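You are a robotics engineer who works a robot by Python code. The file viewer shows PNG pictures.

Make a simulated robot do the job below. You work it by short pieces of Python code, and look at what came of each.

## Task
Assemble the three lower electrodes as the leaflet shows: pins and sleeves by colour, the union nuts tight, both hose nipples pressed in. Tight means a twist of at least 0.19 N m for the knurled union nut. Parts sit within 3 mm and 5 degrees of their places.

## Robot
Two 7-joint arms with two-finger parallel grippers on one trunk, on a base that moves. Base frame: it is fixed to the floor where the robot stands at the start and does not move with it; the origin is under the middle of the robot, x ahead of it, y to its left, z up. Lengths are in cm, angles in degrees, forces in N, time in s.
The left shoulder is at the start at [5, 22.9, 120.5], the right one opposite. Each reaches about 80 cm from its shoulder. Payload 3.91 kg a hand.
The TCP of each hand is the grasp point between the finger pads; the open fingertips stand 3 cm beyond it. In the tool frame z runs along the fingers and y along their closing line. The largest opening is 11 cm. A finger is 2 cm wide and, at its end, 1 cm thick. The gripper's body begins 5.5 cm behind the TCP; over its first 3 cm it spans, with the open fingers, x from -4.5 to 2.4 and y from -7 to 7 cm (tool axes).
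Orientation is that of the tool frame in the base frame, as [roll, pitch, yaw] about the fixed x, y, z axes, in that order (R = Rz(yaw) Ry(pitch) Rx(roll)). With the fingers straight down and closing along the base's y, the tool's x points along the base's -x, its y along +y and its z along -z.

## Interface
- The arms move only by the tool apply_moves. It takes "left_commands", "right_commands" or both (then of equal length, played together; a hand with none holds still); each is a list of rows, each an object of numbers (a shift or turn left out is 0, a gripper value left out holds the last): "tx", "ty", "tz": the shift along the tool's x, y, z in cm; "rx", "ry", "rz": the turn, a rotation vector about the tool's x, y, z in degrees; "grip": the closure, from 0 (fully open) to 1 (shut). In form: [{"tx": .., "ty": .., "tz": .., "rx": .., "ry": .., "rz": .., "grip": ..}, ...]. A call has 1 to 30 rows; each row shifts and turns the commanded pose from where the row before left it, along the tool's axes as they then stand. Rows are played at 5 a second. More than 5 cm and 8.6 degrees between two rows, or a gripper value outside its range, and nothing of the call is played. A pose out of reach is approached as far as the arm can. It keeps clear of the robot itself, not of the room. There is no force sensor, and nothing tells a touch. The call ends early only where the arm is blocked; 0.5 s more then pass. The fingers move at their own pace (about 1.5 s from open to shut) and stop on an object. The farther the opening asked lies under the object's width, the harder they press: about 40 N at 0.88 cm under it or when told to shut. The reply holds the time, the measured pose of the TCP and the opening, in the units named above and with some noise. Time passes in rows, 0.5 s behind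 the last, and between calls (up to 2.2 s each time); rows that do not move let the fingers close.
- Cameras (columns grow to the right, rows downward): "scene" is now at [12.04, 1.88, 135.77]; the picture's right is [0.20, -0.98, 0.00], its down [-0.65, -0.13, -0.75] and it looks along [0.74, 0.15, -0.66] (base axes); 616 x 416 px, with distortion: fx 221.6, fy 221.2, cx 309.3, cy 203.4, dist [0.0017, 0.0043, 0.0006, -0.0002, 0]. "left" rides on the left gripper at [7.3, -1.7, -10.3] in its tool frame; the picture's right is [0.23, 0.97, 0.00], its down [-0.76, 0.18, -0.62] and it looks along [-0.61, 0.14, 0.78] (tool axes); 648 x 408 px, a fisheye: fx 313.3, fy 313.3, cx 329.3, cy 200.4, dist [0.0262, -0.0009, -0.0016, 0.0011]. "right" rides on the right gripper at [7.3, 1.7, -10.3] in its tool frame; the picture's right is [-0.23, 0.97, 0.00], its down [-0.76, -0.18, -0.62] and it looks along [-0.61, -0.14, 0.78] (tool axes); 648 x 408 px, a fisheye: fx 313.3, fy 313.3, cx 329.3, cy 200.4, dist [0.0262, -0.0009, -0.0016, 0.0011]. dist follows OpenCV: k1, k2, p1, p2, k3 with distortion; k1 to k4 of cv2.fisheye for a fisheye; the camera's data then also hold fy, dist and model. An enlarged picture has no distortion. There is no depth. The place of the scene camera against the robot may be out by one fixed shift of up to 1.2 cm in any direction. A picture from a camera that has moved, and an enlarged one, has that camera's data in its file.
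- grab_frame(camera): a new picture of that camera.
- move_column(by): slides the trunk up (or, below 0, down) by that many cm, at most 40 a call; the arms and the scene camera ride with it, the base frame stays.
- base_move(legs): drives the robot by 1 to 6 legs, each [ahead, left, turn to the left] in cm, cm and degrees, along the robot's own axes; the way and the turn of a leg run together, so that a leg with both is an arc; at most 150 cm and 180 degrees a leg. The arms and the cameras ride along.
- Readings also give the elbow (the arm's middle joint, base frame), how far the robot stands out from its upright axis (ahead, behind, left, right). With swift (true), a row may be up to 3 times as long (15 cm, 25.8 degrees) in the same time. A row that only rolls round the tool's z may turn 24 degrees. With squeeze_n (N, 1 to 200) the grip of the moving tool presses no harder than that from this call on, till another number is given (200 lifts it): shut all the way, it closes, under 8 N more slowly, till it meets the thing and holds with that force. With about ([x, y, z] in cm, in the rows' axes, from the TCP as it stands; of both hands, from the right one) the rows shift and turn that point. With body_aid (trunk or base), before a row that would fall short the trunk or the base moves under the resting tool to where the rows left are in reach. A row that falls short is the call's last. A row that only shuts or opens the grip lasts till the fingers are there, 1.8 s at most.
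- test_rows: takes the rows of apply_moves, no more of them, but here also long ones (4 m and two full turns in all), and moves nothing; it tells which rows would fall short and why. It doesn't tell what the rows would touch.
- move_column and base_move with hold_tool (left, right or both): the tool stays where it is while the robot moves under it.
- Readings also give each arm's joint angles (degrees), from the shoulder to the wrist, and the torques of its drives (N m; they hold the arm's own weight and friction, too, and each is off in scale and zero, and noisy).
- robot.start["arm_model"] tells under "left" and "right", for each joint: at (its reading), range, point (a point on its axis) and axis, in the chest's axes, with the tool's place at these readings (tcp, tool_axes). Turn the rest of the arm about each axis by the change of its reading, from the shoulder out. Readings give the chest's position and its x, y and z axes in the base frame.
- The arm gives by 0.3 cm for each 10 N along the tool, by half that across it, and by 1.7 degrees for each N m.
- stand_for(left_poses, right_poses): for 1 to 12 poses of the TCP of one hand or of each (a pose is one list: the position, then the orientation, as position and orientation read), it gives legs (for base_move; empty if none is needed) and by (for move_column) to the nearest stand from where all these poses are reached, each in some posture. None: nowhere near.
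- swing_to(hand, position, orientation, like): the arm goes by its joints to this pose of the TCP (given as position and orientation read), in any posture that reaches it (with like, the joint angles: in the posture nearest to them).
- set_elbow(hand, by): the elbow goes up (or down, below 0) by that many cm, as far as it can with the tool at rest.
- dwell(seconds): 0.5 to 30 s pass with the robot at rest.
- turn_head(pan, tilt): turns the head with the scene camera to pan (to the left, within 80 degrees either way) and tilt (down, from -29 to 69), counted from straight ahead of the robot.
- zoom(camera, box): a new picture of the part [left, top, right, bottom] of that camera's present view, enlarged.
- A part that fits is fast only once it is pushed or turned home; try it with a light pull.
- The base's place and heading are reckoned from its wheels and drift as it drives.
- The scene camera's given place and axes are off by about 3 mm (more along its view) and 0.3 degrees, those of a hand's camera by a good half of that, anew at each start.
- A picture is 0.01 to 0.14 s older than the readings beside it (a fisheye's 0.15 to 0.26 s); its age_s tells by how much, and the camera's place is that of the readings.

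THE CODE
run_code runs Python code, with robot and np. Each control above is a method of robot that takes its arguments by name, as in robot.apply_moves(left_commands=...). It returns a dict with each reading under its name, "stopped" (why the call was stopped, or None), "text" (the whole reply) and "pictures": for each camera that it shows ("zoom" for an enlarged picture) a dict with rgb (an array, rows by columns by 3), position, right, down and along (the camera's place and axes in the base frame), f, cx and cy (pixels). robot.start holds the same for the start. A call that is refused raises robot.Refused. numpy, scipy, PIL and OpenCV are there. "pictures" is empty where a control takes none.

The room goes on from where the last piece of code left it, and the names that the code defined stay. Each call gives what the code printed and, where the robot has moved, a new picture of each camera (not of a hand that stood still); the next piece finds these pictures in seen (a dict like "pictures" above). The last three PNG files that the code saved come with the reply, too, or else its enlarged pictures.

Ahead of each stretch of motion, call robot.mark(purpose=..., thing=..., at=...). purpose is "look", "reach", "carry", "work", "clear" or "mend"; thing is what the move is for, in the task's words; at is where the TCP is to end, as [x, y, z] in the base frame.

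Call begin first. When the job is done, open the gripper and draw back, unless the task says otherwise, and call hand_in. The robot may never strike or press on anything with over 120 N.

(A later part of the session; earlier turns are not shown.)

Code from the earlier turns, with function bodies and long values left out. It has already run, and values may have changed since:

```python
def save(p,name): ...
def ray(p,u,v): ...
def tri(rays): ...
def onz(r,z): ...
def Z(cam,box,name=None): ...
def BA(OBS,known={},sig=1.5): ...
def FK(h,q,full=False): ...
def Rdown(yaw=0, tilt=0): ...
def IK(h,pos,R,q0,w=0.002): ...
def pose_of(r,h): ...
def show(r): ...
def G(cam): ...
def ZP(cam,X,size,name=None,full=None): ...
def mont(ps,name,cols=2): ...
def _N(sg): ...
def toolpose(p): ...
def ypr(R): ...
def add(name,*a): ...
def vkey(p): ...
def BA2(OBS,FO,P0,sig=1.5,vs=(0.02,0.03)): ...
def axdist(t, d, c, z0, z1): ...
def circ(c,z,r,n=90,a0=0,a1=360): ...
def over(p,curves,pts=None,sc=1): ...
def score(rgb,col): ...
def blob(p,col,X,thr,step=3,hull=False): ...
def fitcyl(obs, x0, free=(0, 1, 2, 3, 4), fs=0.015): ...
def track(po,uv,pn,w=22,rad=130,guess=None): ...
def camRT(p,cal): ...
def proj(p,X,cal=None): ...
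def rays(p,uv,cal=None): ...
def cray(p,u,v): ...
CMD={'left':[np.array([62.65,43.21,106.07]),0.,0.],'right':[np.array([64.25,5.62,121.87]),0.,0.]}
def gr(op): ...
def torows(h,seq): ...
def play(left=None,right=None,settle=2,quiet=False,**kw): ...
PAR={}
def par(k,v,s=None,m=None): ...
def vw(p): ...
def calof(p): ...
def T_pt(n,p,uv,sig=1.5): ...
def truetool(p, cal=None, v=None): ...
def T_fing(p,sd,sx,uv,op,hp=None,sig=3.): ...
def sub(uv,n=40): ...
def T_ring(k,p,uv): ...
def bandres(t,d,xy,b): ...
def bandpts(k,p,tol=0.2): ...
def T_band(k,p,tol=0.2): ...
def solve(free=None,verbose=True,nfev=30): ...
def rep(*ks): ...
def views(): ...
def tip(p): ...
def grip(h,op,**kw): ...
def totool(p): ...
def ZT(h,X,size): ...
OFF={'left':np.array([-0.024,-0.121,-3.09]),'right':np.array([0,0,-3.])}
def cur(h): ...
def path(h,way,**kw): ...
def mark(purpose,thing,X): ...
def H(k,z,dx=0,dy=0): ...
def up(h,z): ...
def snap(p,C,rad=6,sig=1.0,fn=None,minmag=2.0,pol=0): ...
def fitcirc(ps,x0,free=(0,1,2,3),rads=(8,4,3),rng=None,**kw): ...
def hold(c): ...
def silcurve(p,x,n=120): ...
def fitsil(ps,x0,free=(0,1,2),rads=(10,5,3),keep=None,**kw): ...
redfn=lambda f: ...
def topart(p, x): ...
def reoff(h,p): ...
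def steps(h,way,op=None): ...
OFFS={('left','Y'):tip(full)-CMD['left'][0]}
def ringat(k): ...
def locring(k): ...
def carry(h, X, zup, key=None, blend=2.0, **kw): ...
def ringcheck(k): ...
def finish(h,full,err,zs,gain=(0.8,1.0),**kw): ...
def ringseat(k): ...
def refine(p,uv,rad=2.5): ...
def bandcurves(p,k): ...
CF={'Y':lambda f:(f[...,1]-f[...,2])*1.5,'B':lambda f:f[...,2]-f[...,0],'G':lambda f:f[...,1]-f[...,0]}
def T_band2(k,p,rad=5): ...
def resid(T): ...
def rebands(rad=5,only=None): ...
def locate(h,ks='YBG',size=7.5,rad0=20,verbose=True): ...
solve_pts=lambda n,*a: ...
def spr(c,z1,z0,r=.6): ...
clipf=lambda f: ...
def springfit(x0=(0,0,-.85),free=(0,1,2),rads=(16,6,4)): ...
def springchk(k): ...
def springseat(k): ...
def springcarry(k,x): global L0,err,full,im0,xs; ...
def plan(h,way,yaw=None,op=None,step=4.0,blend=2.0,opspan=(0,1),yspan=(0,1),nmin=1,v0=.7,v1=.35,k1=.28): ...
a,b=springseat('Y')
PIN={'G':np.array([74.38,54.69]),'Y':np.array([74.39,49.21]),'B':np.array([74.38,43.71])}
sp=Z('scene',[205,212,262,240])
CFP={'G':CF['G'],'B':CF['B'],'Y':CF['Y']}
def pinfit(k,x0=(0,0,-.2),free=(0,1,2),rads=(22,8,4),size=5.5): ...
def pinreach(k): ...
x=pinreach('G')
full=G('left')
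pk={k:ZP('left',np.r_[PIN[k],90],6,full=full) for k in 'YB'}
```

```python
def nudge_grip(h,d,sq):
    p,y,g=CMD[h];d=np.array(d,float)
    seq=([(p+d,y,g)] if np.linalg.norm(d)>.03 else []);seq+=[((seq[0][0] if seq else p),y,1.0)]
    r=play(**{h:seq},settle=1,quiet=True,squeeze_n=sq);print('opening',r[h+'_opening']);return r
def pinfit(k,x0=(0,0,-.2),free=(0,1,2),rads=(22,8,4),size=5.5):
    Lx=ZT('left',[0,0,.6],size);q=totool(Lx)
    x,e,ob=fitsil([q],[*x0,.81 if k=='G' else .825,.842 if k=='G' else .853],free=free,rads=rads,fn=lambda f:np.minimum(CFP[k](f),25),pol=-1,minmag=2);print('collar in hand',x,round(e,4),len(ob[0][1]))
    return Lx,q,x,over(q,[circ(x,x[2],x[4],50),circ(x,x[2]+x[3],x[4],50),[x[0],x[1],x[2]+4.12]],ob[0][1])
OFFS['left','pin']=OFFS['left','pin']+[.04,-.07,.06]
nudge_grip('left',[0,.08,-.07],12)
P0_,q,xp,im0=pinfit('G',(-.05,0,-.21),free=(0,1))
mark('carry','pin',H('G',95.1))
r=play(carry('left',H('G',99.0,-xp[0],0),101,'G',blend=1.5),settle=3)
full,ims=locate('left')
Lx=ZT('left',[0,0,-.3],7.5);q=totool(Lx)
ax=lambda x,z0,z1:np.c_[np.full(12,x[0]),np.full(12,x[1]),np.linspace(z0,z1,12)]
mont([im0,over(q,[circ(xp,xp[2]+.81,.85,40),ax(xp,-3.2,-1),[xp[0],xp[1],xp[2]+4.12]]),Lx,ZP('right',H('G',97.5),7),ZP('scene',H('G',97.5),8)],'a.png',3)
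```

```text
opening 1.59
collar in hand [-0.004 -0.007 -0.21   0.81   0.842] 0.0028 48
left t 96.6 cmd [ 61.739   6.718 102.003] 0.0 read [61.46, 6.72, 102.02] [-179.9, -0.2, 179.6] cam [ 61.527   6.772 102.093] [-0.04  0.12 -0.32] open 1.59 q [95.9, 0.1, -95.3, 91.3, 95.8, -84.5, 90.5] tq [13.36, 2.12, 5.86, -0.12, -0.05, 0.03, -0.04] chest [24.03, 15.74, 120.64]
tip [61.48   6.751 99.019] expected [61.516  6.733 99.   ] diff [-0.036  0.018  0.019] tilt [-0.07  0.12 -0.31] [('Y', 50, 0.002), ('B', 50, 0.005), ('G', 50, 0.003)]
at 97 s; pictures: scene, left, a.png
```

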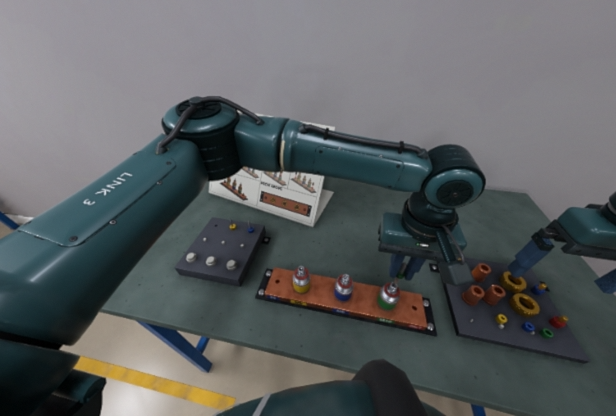

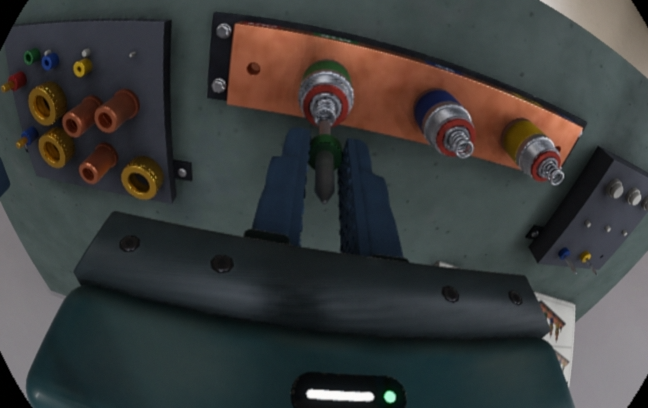

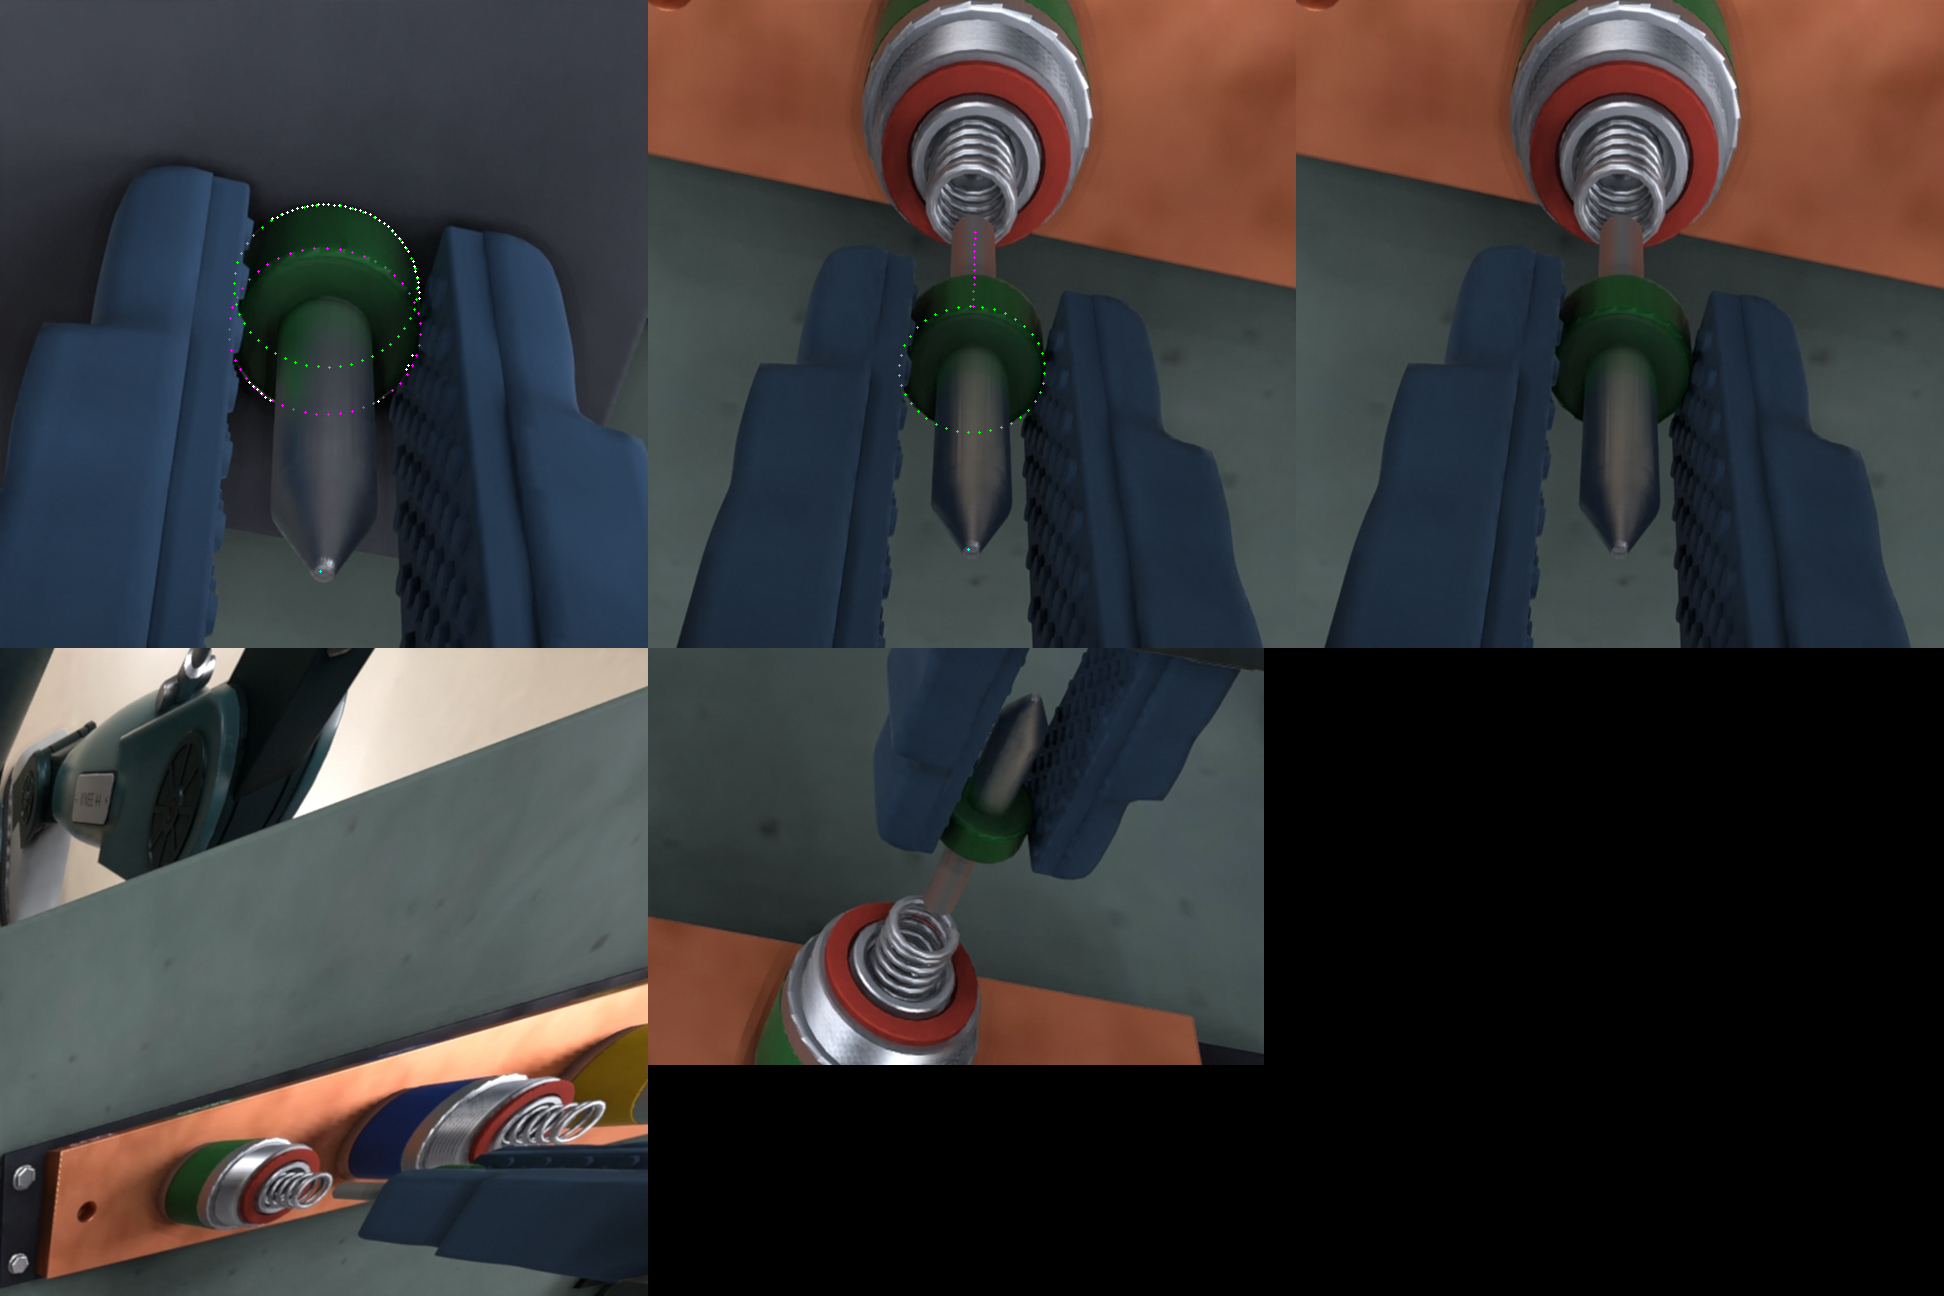

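```python
def pinchk(k,kk=None):
    global full
    full,ims=locate('left')
    Lx=ZT('left',[0,0,.3],7);q=totool(Lx)
    g=proj(q,[xp[0],xp[1],xp[2]+4.12]);q0=totool(P0_);
    Xb=topart(full,[xp[0],xp[1],-3.0]);print('lower end',Xb,'err',Xb[:2]-PAR['h'+k])
    mont([over(q,[circ(xp,xp[2]+.81,.85,40),circ(xp,xp[2],.85,40),[xp[0],xp[1],xp[2]+4.12]]),Lx,ZP('scene',H(k,95.5),7)],'a.png',3);return Xb[:2]-PAR['h'+k]
reoff('left',full)
r=play(path('left',[H('G',96.3,.02,.01)]),settle=2)
err=pinchk('G')
```

```text
left t 98.1 cmd [61.791  6.71  99.285] 0.0 read [61.58, 6.73, 99.2] [180.0, -0.2, 179.6] cam [61.535  6.689 99.307] [ 0.05  0.03 -0.39] open 1.59 q [93.8, -0.5, -98.3, 90.9, 93.7, -81.6, 90.6] tq [13.06, 1.38, 5.76, 0.07, -0.06, 0.03, -0.02] chest [24.1, 15.83, 120.81]
tip [61.503  6.664 96.333] expected [61.532  6.743 96.3  ] diff [-0.029 -0.079  0.033] tilt [ 0.02  0.05 -0.3 ] [('Y', 50, 0.004), ('B', 50, 0.004), ('G', 50, 0.002)]
lower end [61.497  6.659 93.333] err [-0.015 -0.075]
at 98 s; pictures: scene, left, a.png
```

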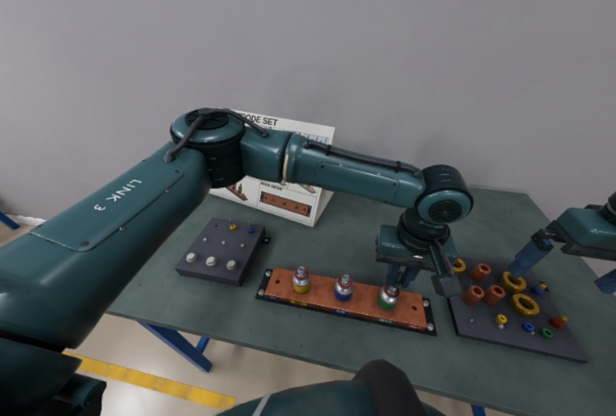

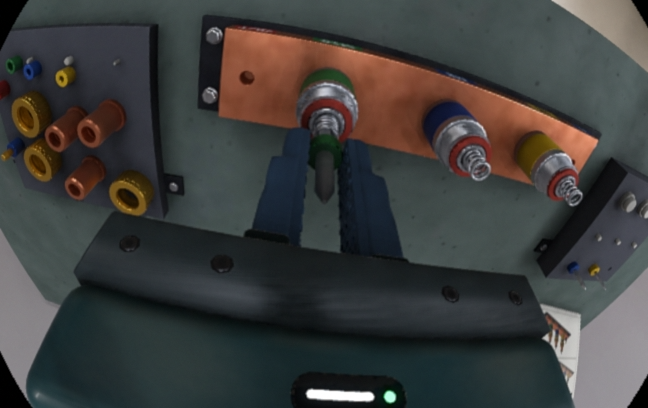

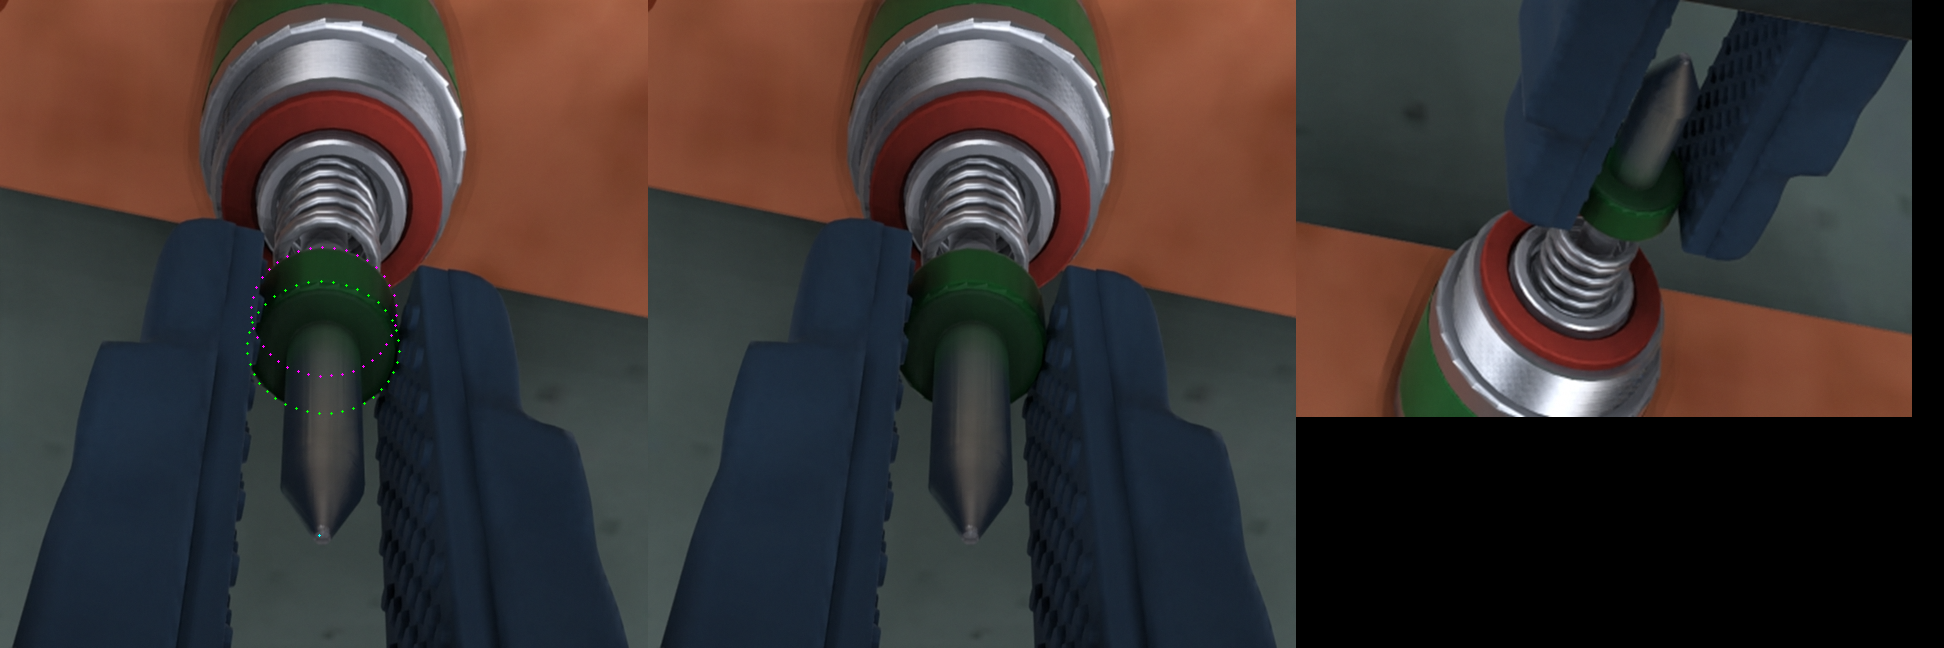

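```python
r=finish('left',full,[-.015,-.09],[96.2,96.0,95.75,95.45,95.15],gain=(1,.8))
err=pinchk('G')
```

```text
left t 99.6 cmd [61.806  6.782 98.102] 0.0 read [61.54, 6.74, 98.15] [-179.9, -0.2, 179.6] cam [61.625  6.641 98.197] [ 0.01  0.02 -0.32] open 1.59 q [92.6, -0.5, -99.2, 90.8, 92.6, -80.7, 90.6] tq [13.17, 0.75, 5.86, 0.07, -0.05, 0.02, -0.04] chest [24.1, 15.83, 120.81]
tip [61.536  6.742 95.172] expected [61.518  6.736 95.15 ] diff [0.017 0.006 0.022] tilt [-0.04  0.06 -0.3 ] [('Y', 50, 0.003), ('B', 50, 0.005), ('G', 50, 0.003)]
lower end [61.529  6.733 92.172] err [ 0.017 -0.   ]
at 100 s; pictures: scene, left, a.png
```

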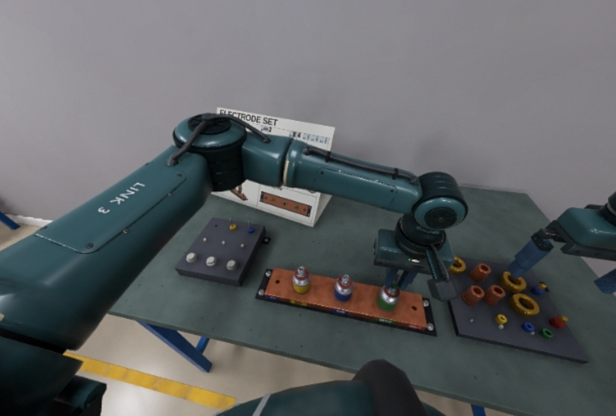

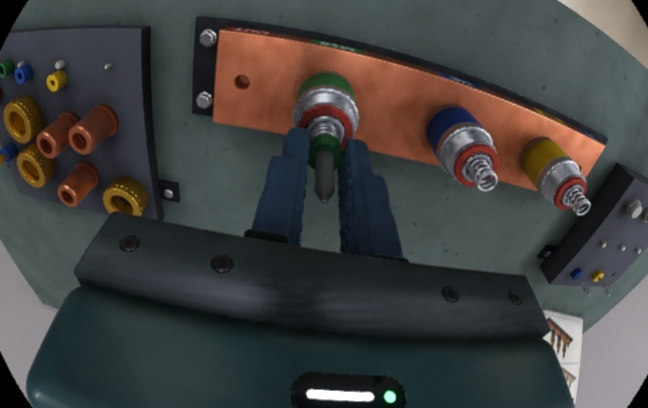

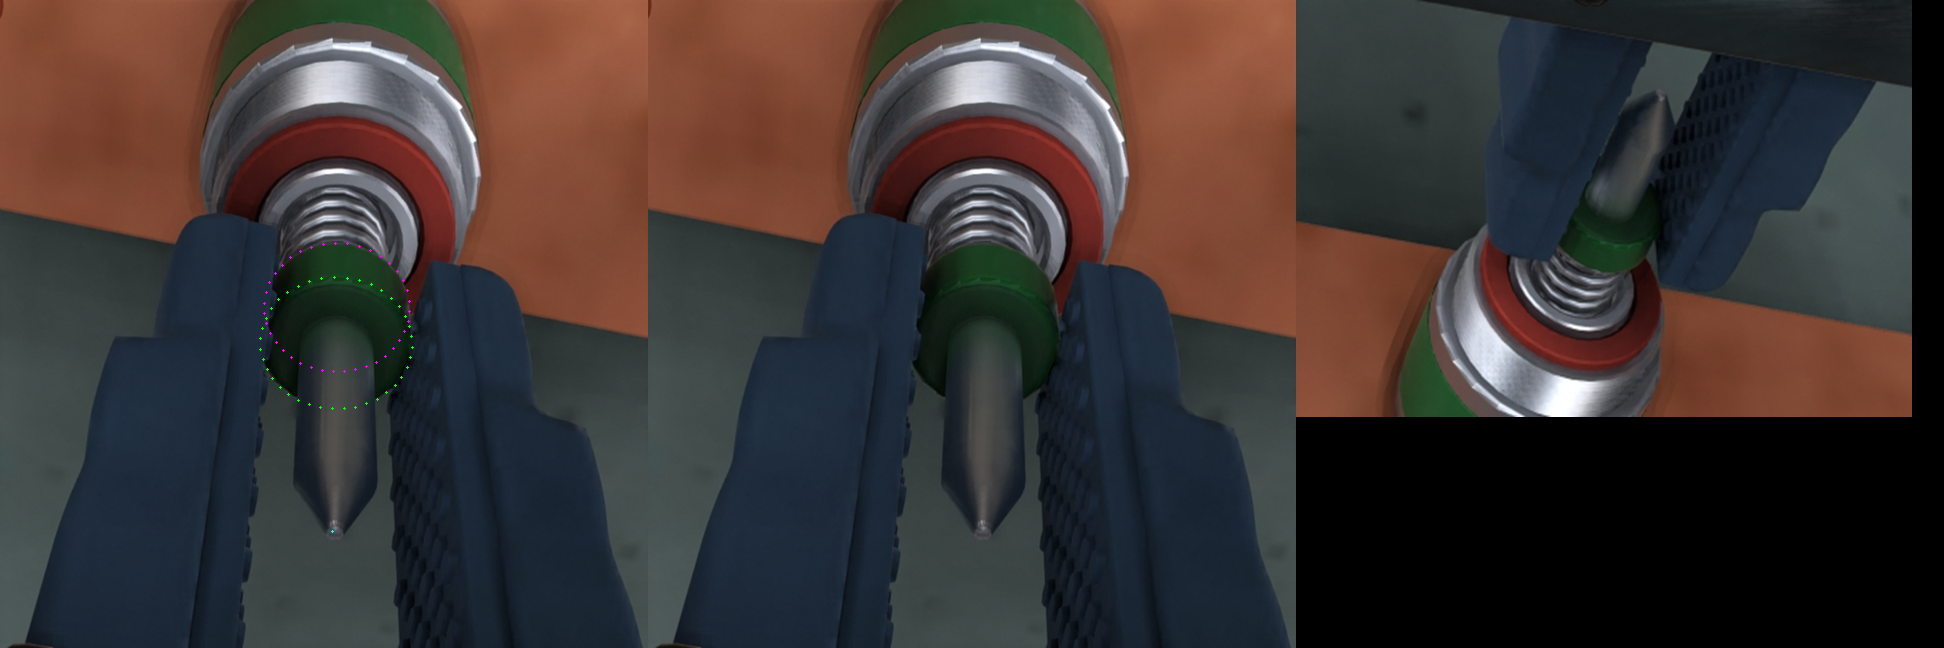

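```python
def pinseat(k):
    full,ims=locate('left');OFFS['left',k]=tip(full)-CMD['left'][0];OFF['left']=OFFS['left',k].copy()
    p=ZP('left',H(k,96),6.5,full=full);c=PAR['h'+k]
    x,e,ob=fitsil([p],[*c,94.86,.81 if k=='G' else .825,.842 if k=='G' else .853],free=(0,1),rads=(12,4),fn=lambda f:np.minimum(CFP[k](f),25),pol=-1,minmag=2);print('collar',x[:2]-c,e)
    return over(p,[circ(c,94.86,.85,40),circ(c,95.68,.85,40),np.r_[c,98.98]]),ZP('scene',H(k,96),7)
mark('clear','pin',H('G',95.1))
r=grip('left',3.0,settle=1)
mont(pinseat('G'),'b.png')
def pinreach(k):
    X=np.r_[PIN[k],88.60];mark('reach','pin',X)
    r=play(carry('left',X,101.5,'pin',blend=1.8,op=3.0),settle=2)
    Lx,q,x,im=pinfit(k);mont([im,Lx],'a.png');return x
```

```text
left t 100.8 cmd [61.806  6.782 98.102] 0.0 read [61.54, 6.74, 98.15] [-179.9, -0.3, 179.6] cam [61.624  6.63  98.197] [ 0.01  0.03 -0.32] open 2.99 q [92.6, -0.5, -99.1, 90.8, 92.6, -80.7, 90.6] tq [13.09, 1.21, 5.64, -0.09, -0.07, 0.04, -0.01] chest [24.1, 15.83, 120.81]
tip [61.53   6.736 95.169] expected [61.518  6.736 95.15 ] diff [0.011 0.    0.019] tilt [-0.02  0.06 -0.31] [('Y', 50, 0.004), ('B', 50, 0.004), ('G', 50, 0.003)]
collar [ 0.021 -0.001] 0.008542898115371567
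at 101 s; pictures: scene, left, b.png
```

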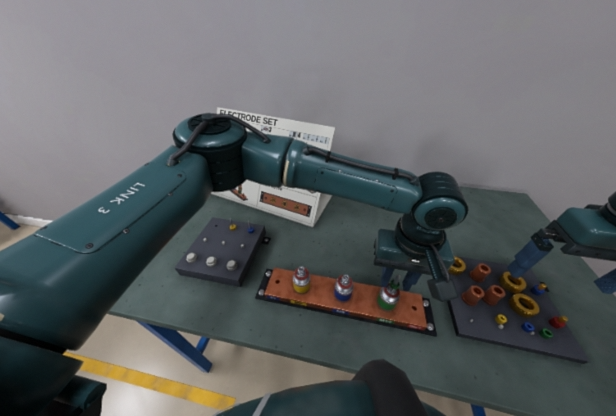

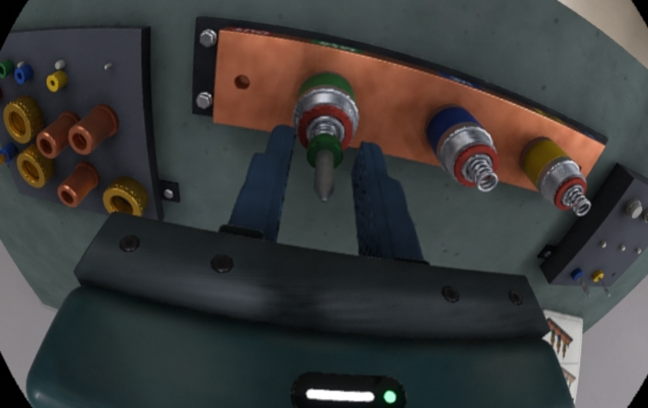

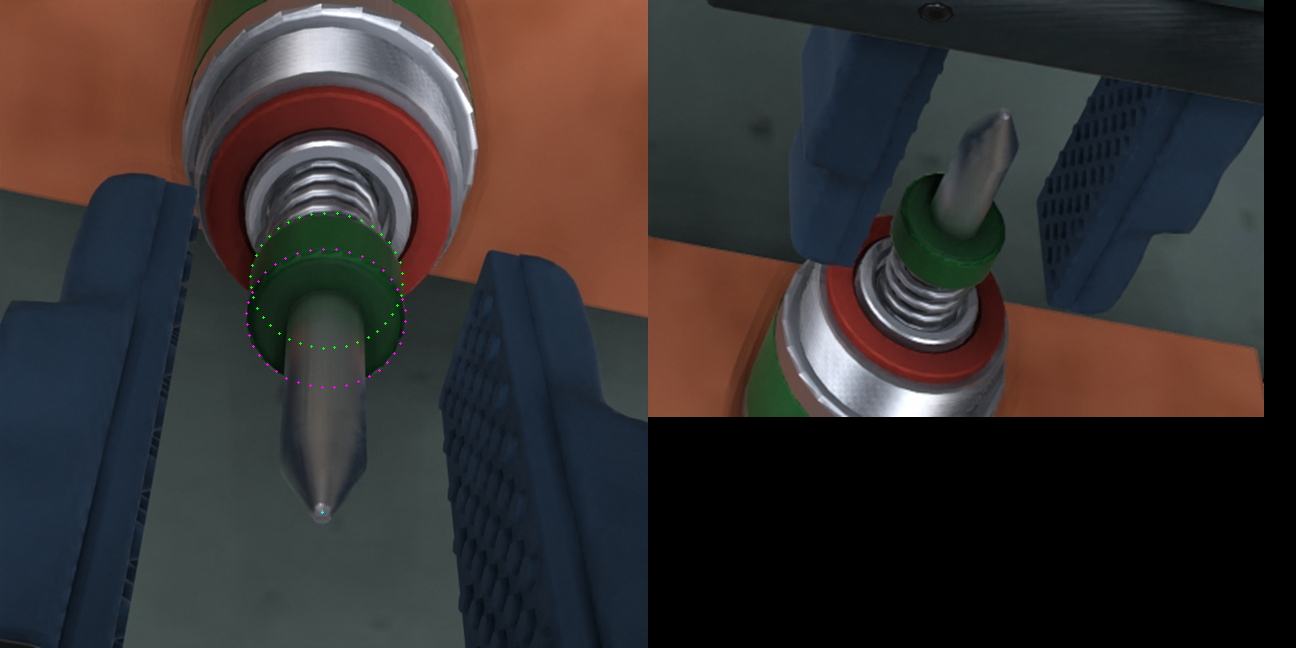

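```python
def carry(h,X,zup,key=None,blend=2.0,zend=None,**kw):
    w0=up(h,zup)-OFF[h]
    if key is not None: OFF[h]=OFFS.get((h,key),OFFS.get((h,'Y'),OFF[h])).copy()
    return path(h,[w0+OFF[h],[X[0],X[1],zup if zend is None else zend],X],blend=blend,**kw)
def pinreach(k):
    X=np.r_[PIN[k],88.60];mark('reach','pin',X)
    r=play(carry('left',X,101.8,'pin',blend=1.8,op=3.0,zend=96.5),settle=2)
    Lx,q,x,im=pinfit(k);mont([im,Lx],'a.png');return x
x=pinreach('B')
```

```text
left t 105.5 cmd [74.46 43.84 91.62] 0.0 read [74.24, 43.9, 91.64] [-179.9, -0.3, 179.6] cam [74.355 43.773 91.62 ] [ 0.    0.08 -0.3 ] open 2.99 q [86.4, 49.2, -102.4, 88.4, 88.1, -74.8, 39.5] tq [13.8, 0.96, 5.65, 0.35, -0.05, -0.01, 0.0] chest [23.97, 15.87, 120.34]
collar in hand [ 0.202  0.001 -0.335  0.825  0.853] 0.0042 106
at 106 s; pictures: scene, left, a.png
```

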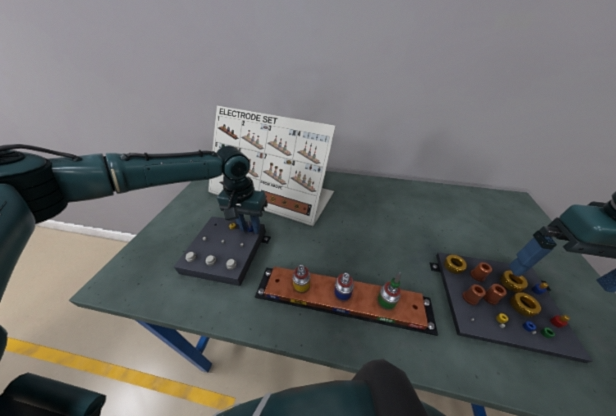

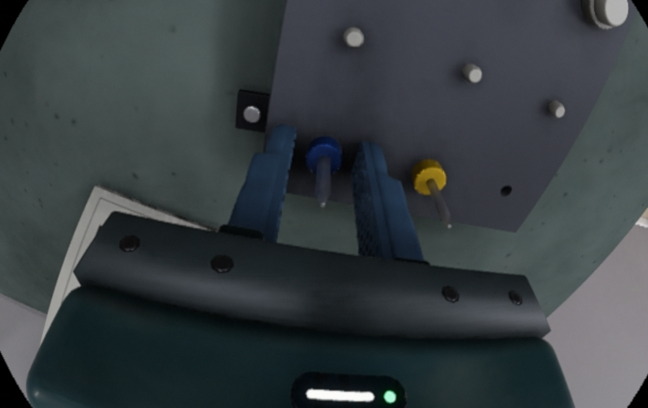

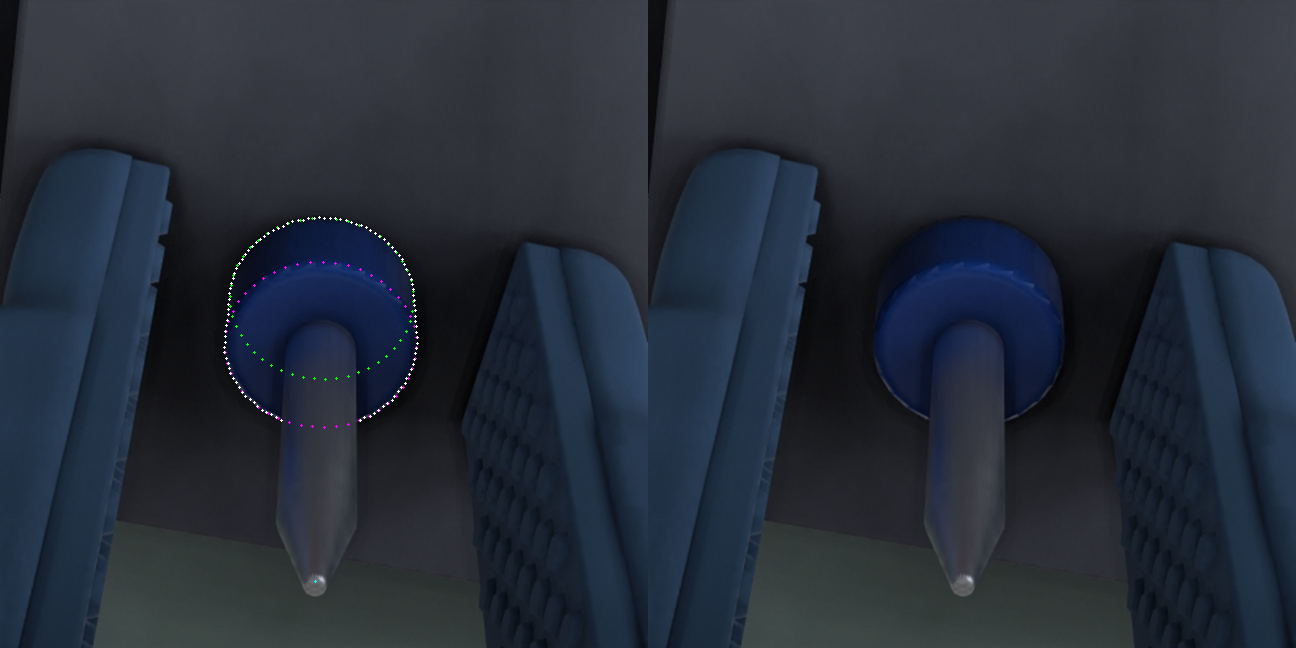

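```python
full=G('left');pY_=totool(ZP('left',np.r_[PIN['Y'],89.5],5,full=full));pB_=totool(ZT('left',[0,0,.6],5.5))
res=[]
for z in (-.35,-.15):
    a=fitsil([pB_],[.2+(z+.335)*-.55,0,z,.825,.853],free=(0,1),rads=(12,4),fn=lambda f:np.minimum(CFP['B'](f),25),pol=-1)[0]
    b=fitsil([pY_],[.2+(z+.335)*-.55,5.49,z,.825,.853],free=(0,1),rads=(22,8,4),fn=lambda f:np.minimum(CFP['Y'](f),25),pol=-1)[0]
    res.append((z,np.linalg.norm(b[:2]-a[:2]),a[0],a[1]))
res=np.array(res);zz=np.interp(-5.485,-res[:,1],res[:,0]);print(res,zz)
zz=(zz+x[2])/2
nudge_grip('left',[0,0,0],12)
P0_,q,xp,im0=pinfit('B',(.17,0,zz),free=(0,1))
mark('carry','pin',H('B',95.1))
r=play(carry('left',H('B',98.6,-xp[0],0),94.5,'B',blend=1.5,zend=101),settle=2)
err=pinchk('B')
```

```text
[[-0.35   5.576  0.21   0.002]
 [-0.15   5.489  0.11  -0.014]] -0.15
opening 1.6
collar in hand [ 0.137 -0.005 -0.242  0.825  0.853] 0.005 63
left t 111.2 cmd [ 61.589  16.183 101.539] 0.0 read [61.45, 16.16, 101.53] [-179.9, -0.3, 179.6] cam [ 61.515  15.971 101.68 ] [-0.01  0.08 -0.3 ] open 1.6 q [97.0, 17.3, -96.8, 107.1, 95.2, -83.5, 89.0] tq [13.27, 1.19, 5.92, -0.04, -0.05, 0.01, -0.01] chest [23.97, 15.87, 120.34]
tip [61.413 16.101 98.532] expected [61.352 16.22  98.6  ] diff [ 0.061 -0.118 -0.068] tilt [ 0.02  0.1  -0.27] [('Y', 50, 0.004), ('B', 50, 0.004), ('G', 50, 0.004)]
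lower end [61.544 16.097 95.532] err [ 0.055 -0.123]
at 111 s; pictures: scene, left, a.png
```

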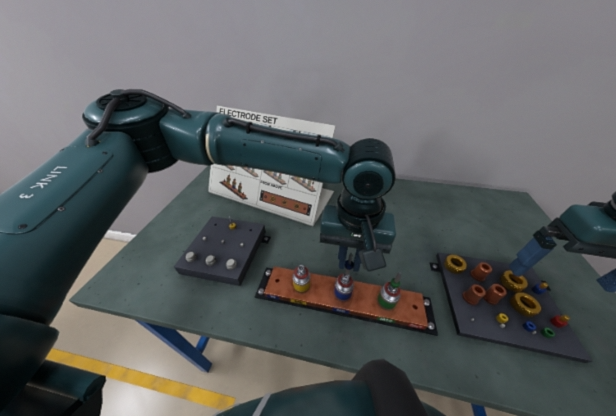

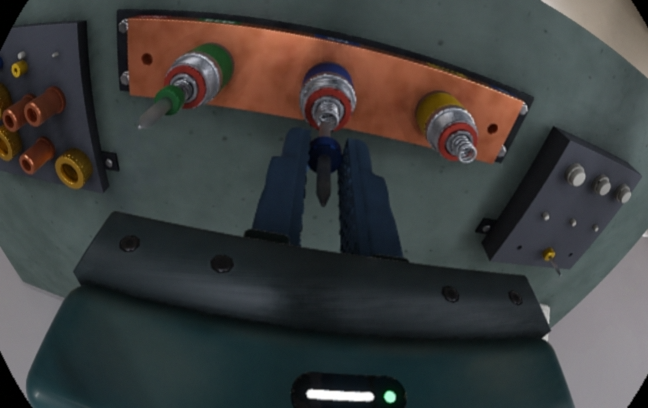

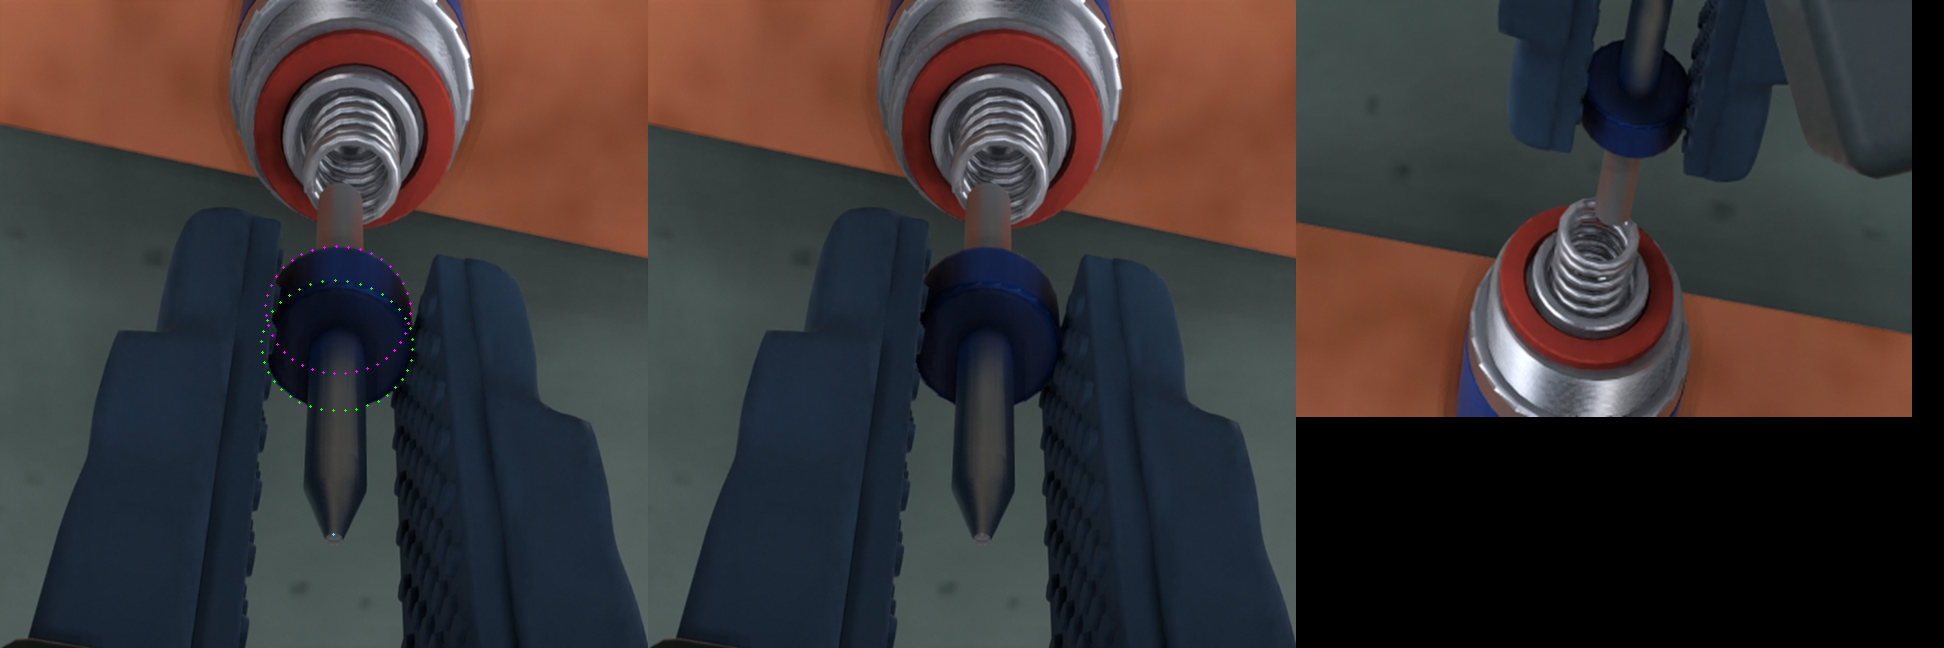

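```python
xp[0]=.115;xp[2]=-.2
reoff('left',full)
r=play(path('left',[H('B',97.9,-.11,0),H('B',96.25,-.105,0)],blend=.3),settle=2)
err=pinchk('B')
```

```text
left t 112.7 cmd [61.56  16.301 99.257] 0.0 read [61.42, 16.34, 99.14] [-179.9, -0.2, 179.6] cam [61.423 16.255 99.325] [-0.02  0.04 -0.33] open 1.6 q [94.7, 17.4, -98.6, 107.4, 92.2, -81.7, 89.3] tq [13.24, 0.76, 5.64, 0.15, -0.02, 0.04, -0.02] chest [23.97, 15.87, 120.34]
tip [61.382 16.29  96.25 ] expected [61.384 16.22  96.25 ] diff [-0.001  0.07   0.   ] tilt [-0.04  0.04 -0.31] [('Y', 50, 0.005), ('B', 50, 0.004), ('G', 50, 0.004)]
lower end [61.495 16.283 93.25 ] err [0.006 0.063]
at 113 s; pictures: scene, left, a.png
```

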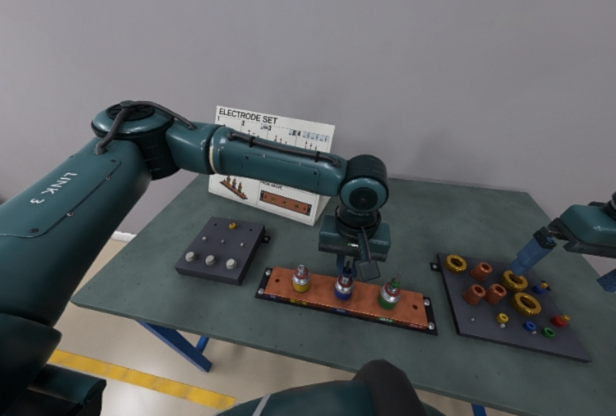

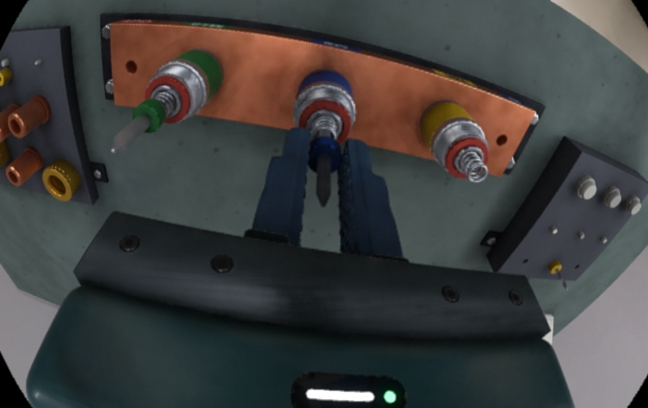

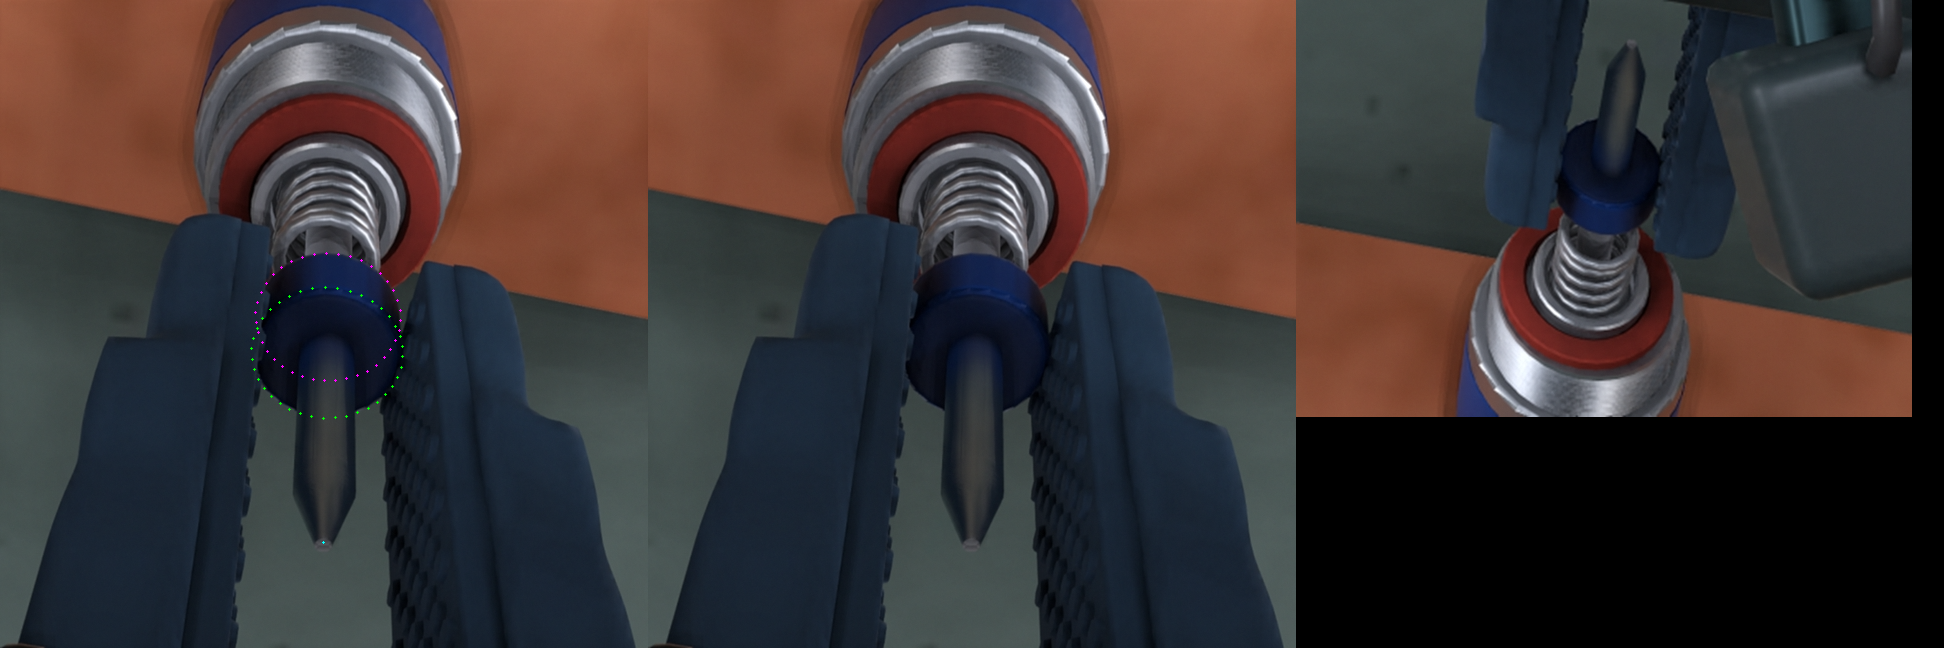

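```python
r=finish('left',full,[0,.06],[96.15,95.95,95.7,95.42,95.14],gain=(1,.8))
err=pinchk('B')
```

```text
left t 114.2 cmd [61.56  16.253 98.147] 0.0 read [61.48, 16.28, 98.16] [180.0, -0.3, 179.6] cam [61.567 16.276 98.177] [ 0.05  0.12 -0.25] open 1.6 q [93.6, 17.1, -99.4, 107.0, 91.0, -80.9, 89.3] tq [12.85, 0.79, 5.79, 0.29, -0.08, 0.05, -0.02] chest [23.97, 15.87, 120.34]
tip [61.418 16.216 95.22 ] expected [61.382 16.242 95.14 ] diff [ 0.036 -0.026  0.08 ] tilt [ 0.02  0.13 -0.29] [('Y', 50, 0.004), ('B', 50, 0.004), ('G', 50, 0.004)]
lower end [61.526 16.212 92.219] err [ 0.038 -0.008]
at 114 s; pictures: scene, left, a.png
```

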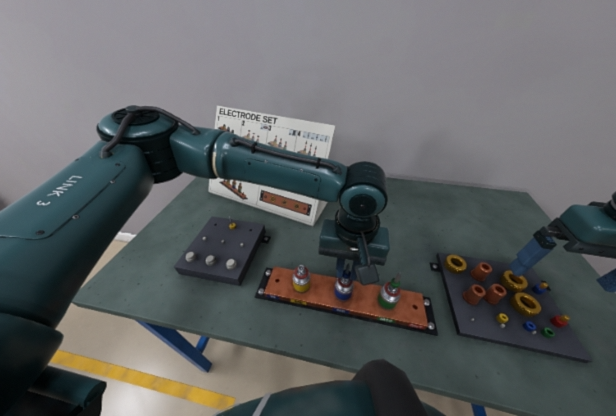

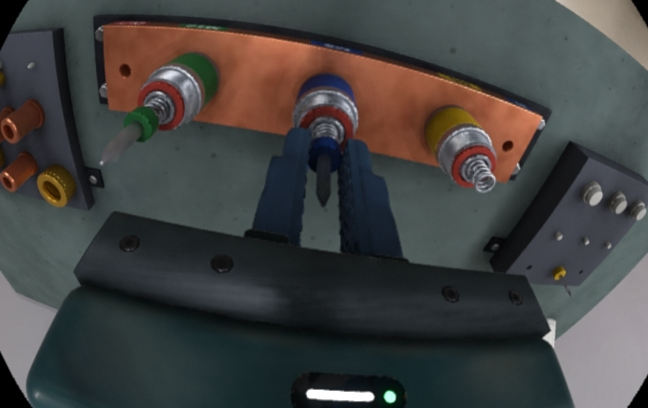

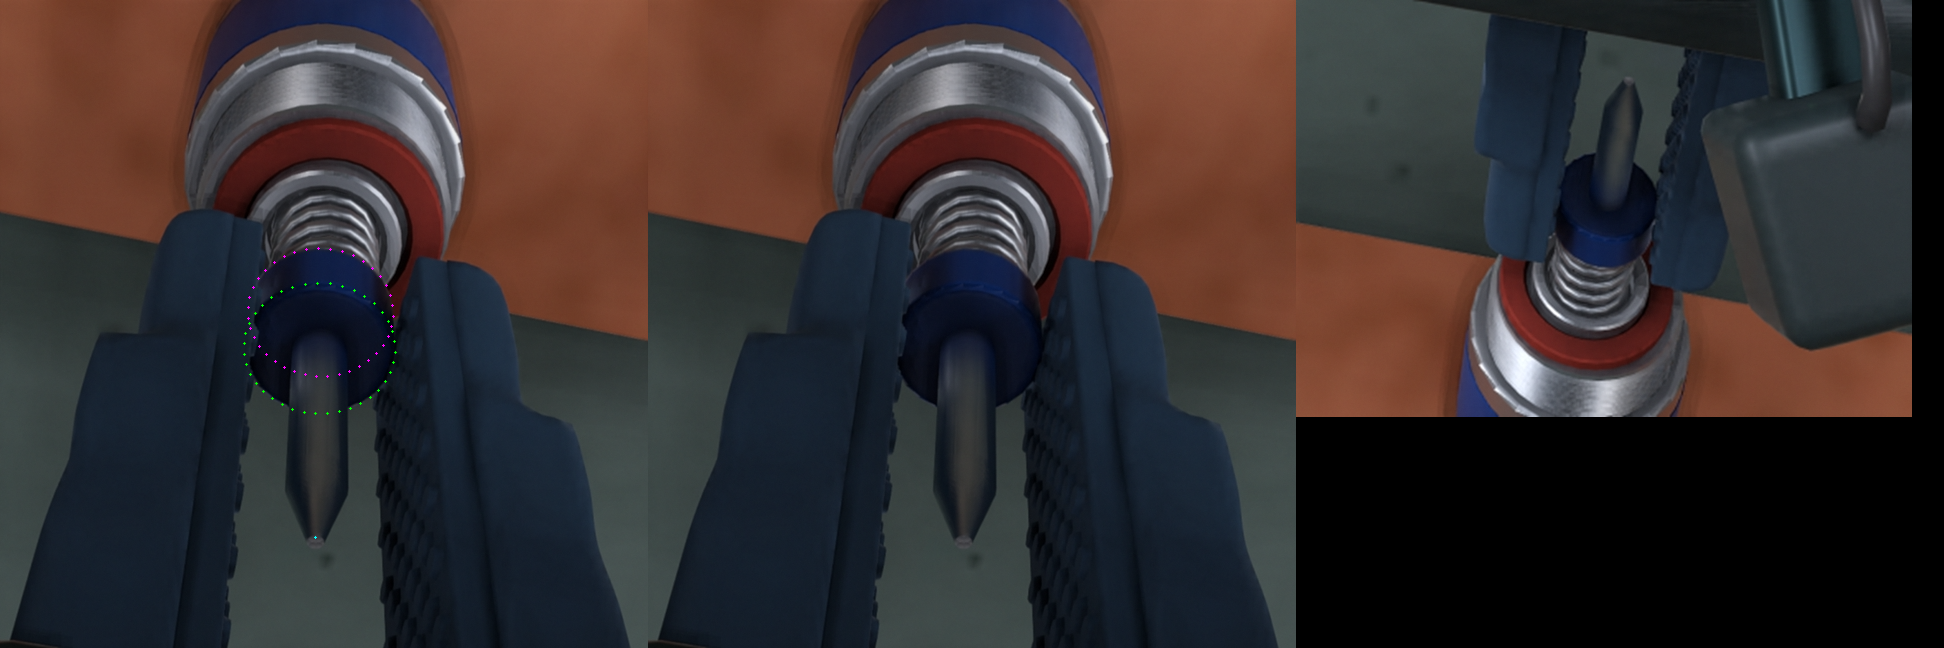

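```python
mark('clear','pin',H('B',95.1))
r=grip('left',3.0,settle=1)
a=pinseat('B');mont(a,'b.png')
```

```text
left t 115.0 cmd [61.56  16.253 98.147] 0.0 read [61.48, 16.28, 98.16] [180.0, -0.3, 179.6] cam [61.567 16.275 98.177] [ 0.04  0.12 -0.26] open 3.02 q [93.6, 17.1, -99.4, 107.0, 91.0, -80.9, 89.3] tq [12.81, 0.86, 5.76, 0.2, -0.05, 0.04, -0.01] chest [23.97, 15.87, 120.34]
tip [61.418 16.213 95.191] expected [61.382 16.242 95.14 ] diff [ 0.036 -0.029  0.051] tilt [ 0.    0.13 -0.29] [('Y', 50, 0.004), ('B', 50, 0.004), ('G', 50, 0.003)]
collar [ 0.049 -0.016] 0.0103911598837223
at 115 s; pictures: scene, left, b.png
```

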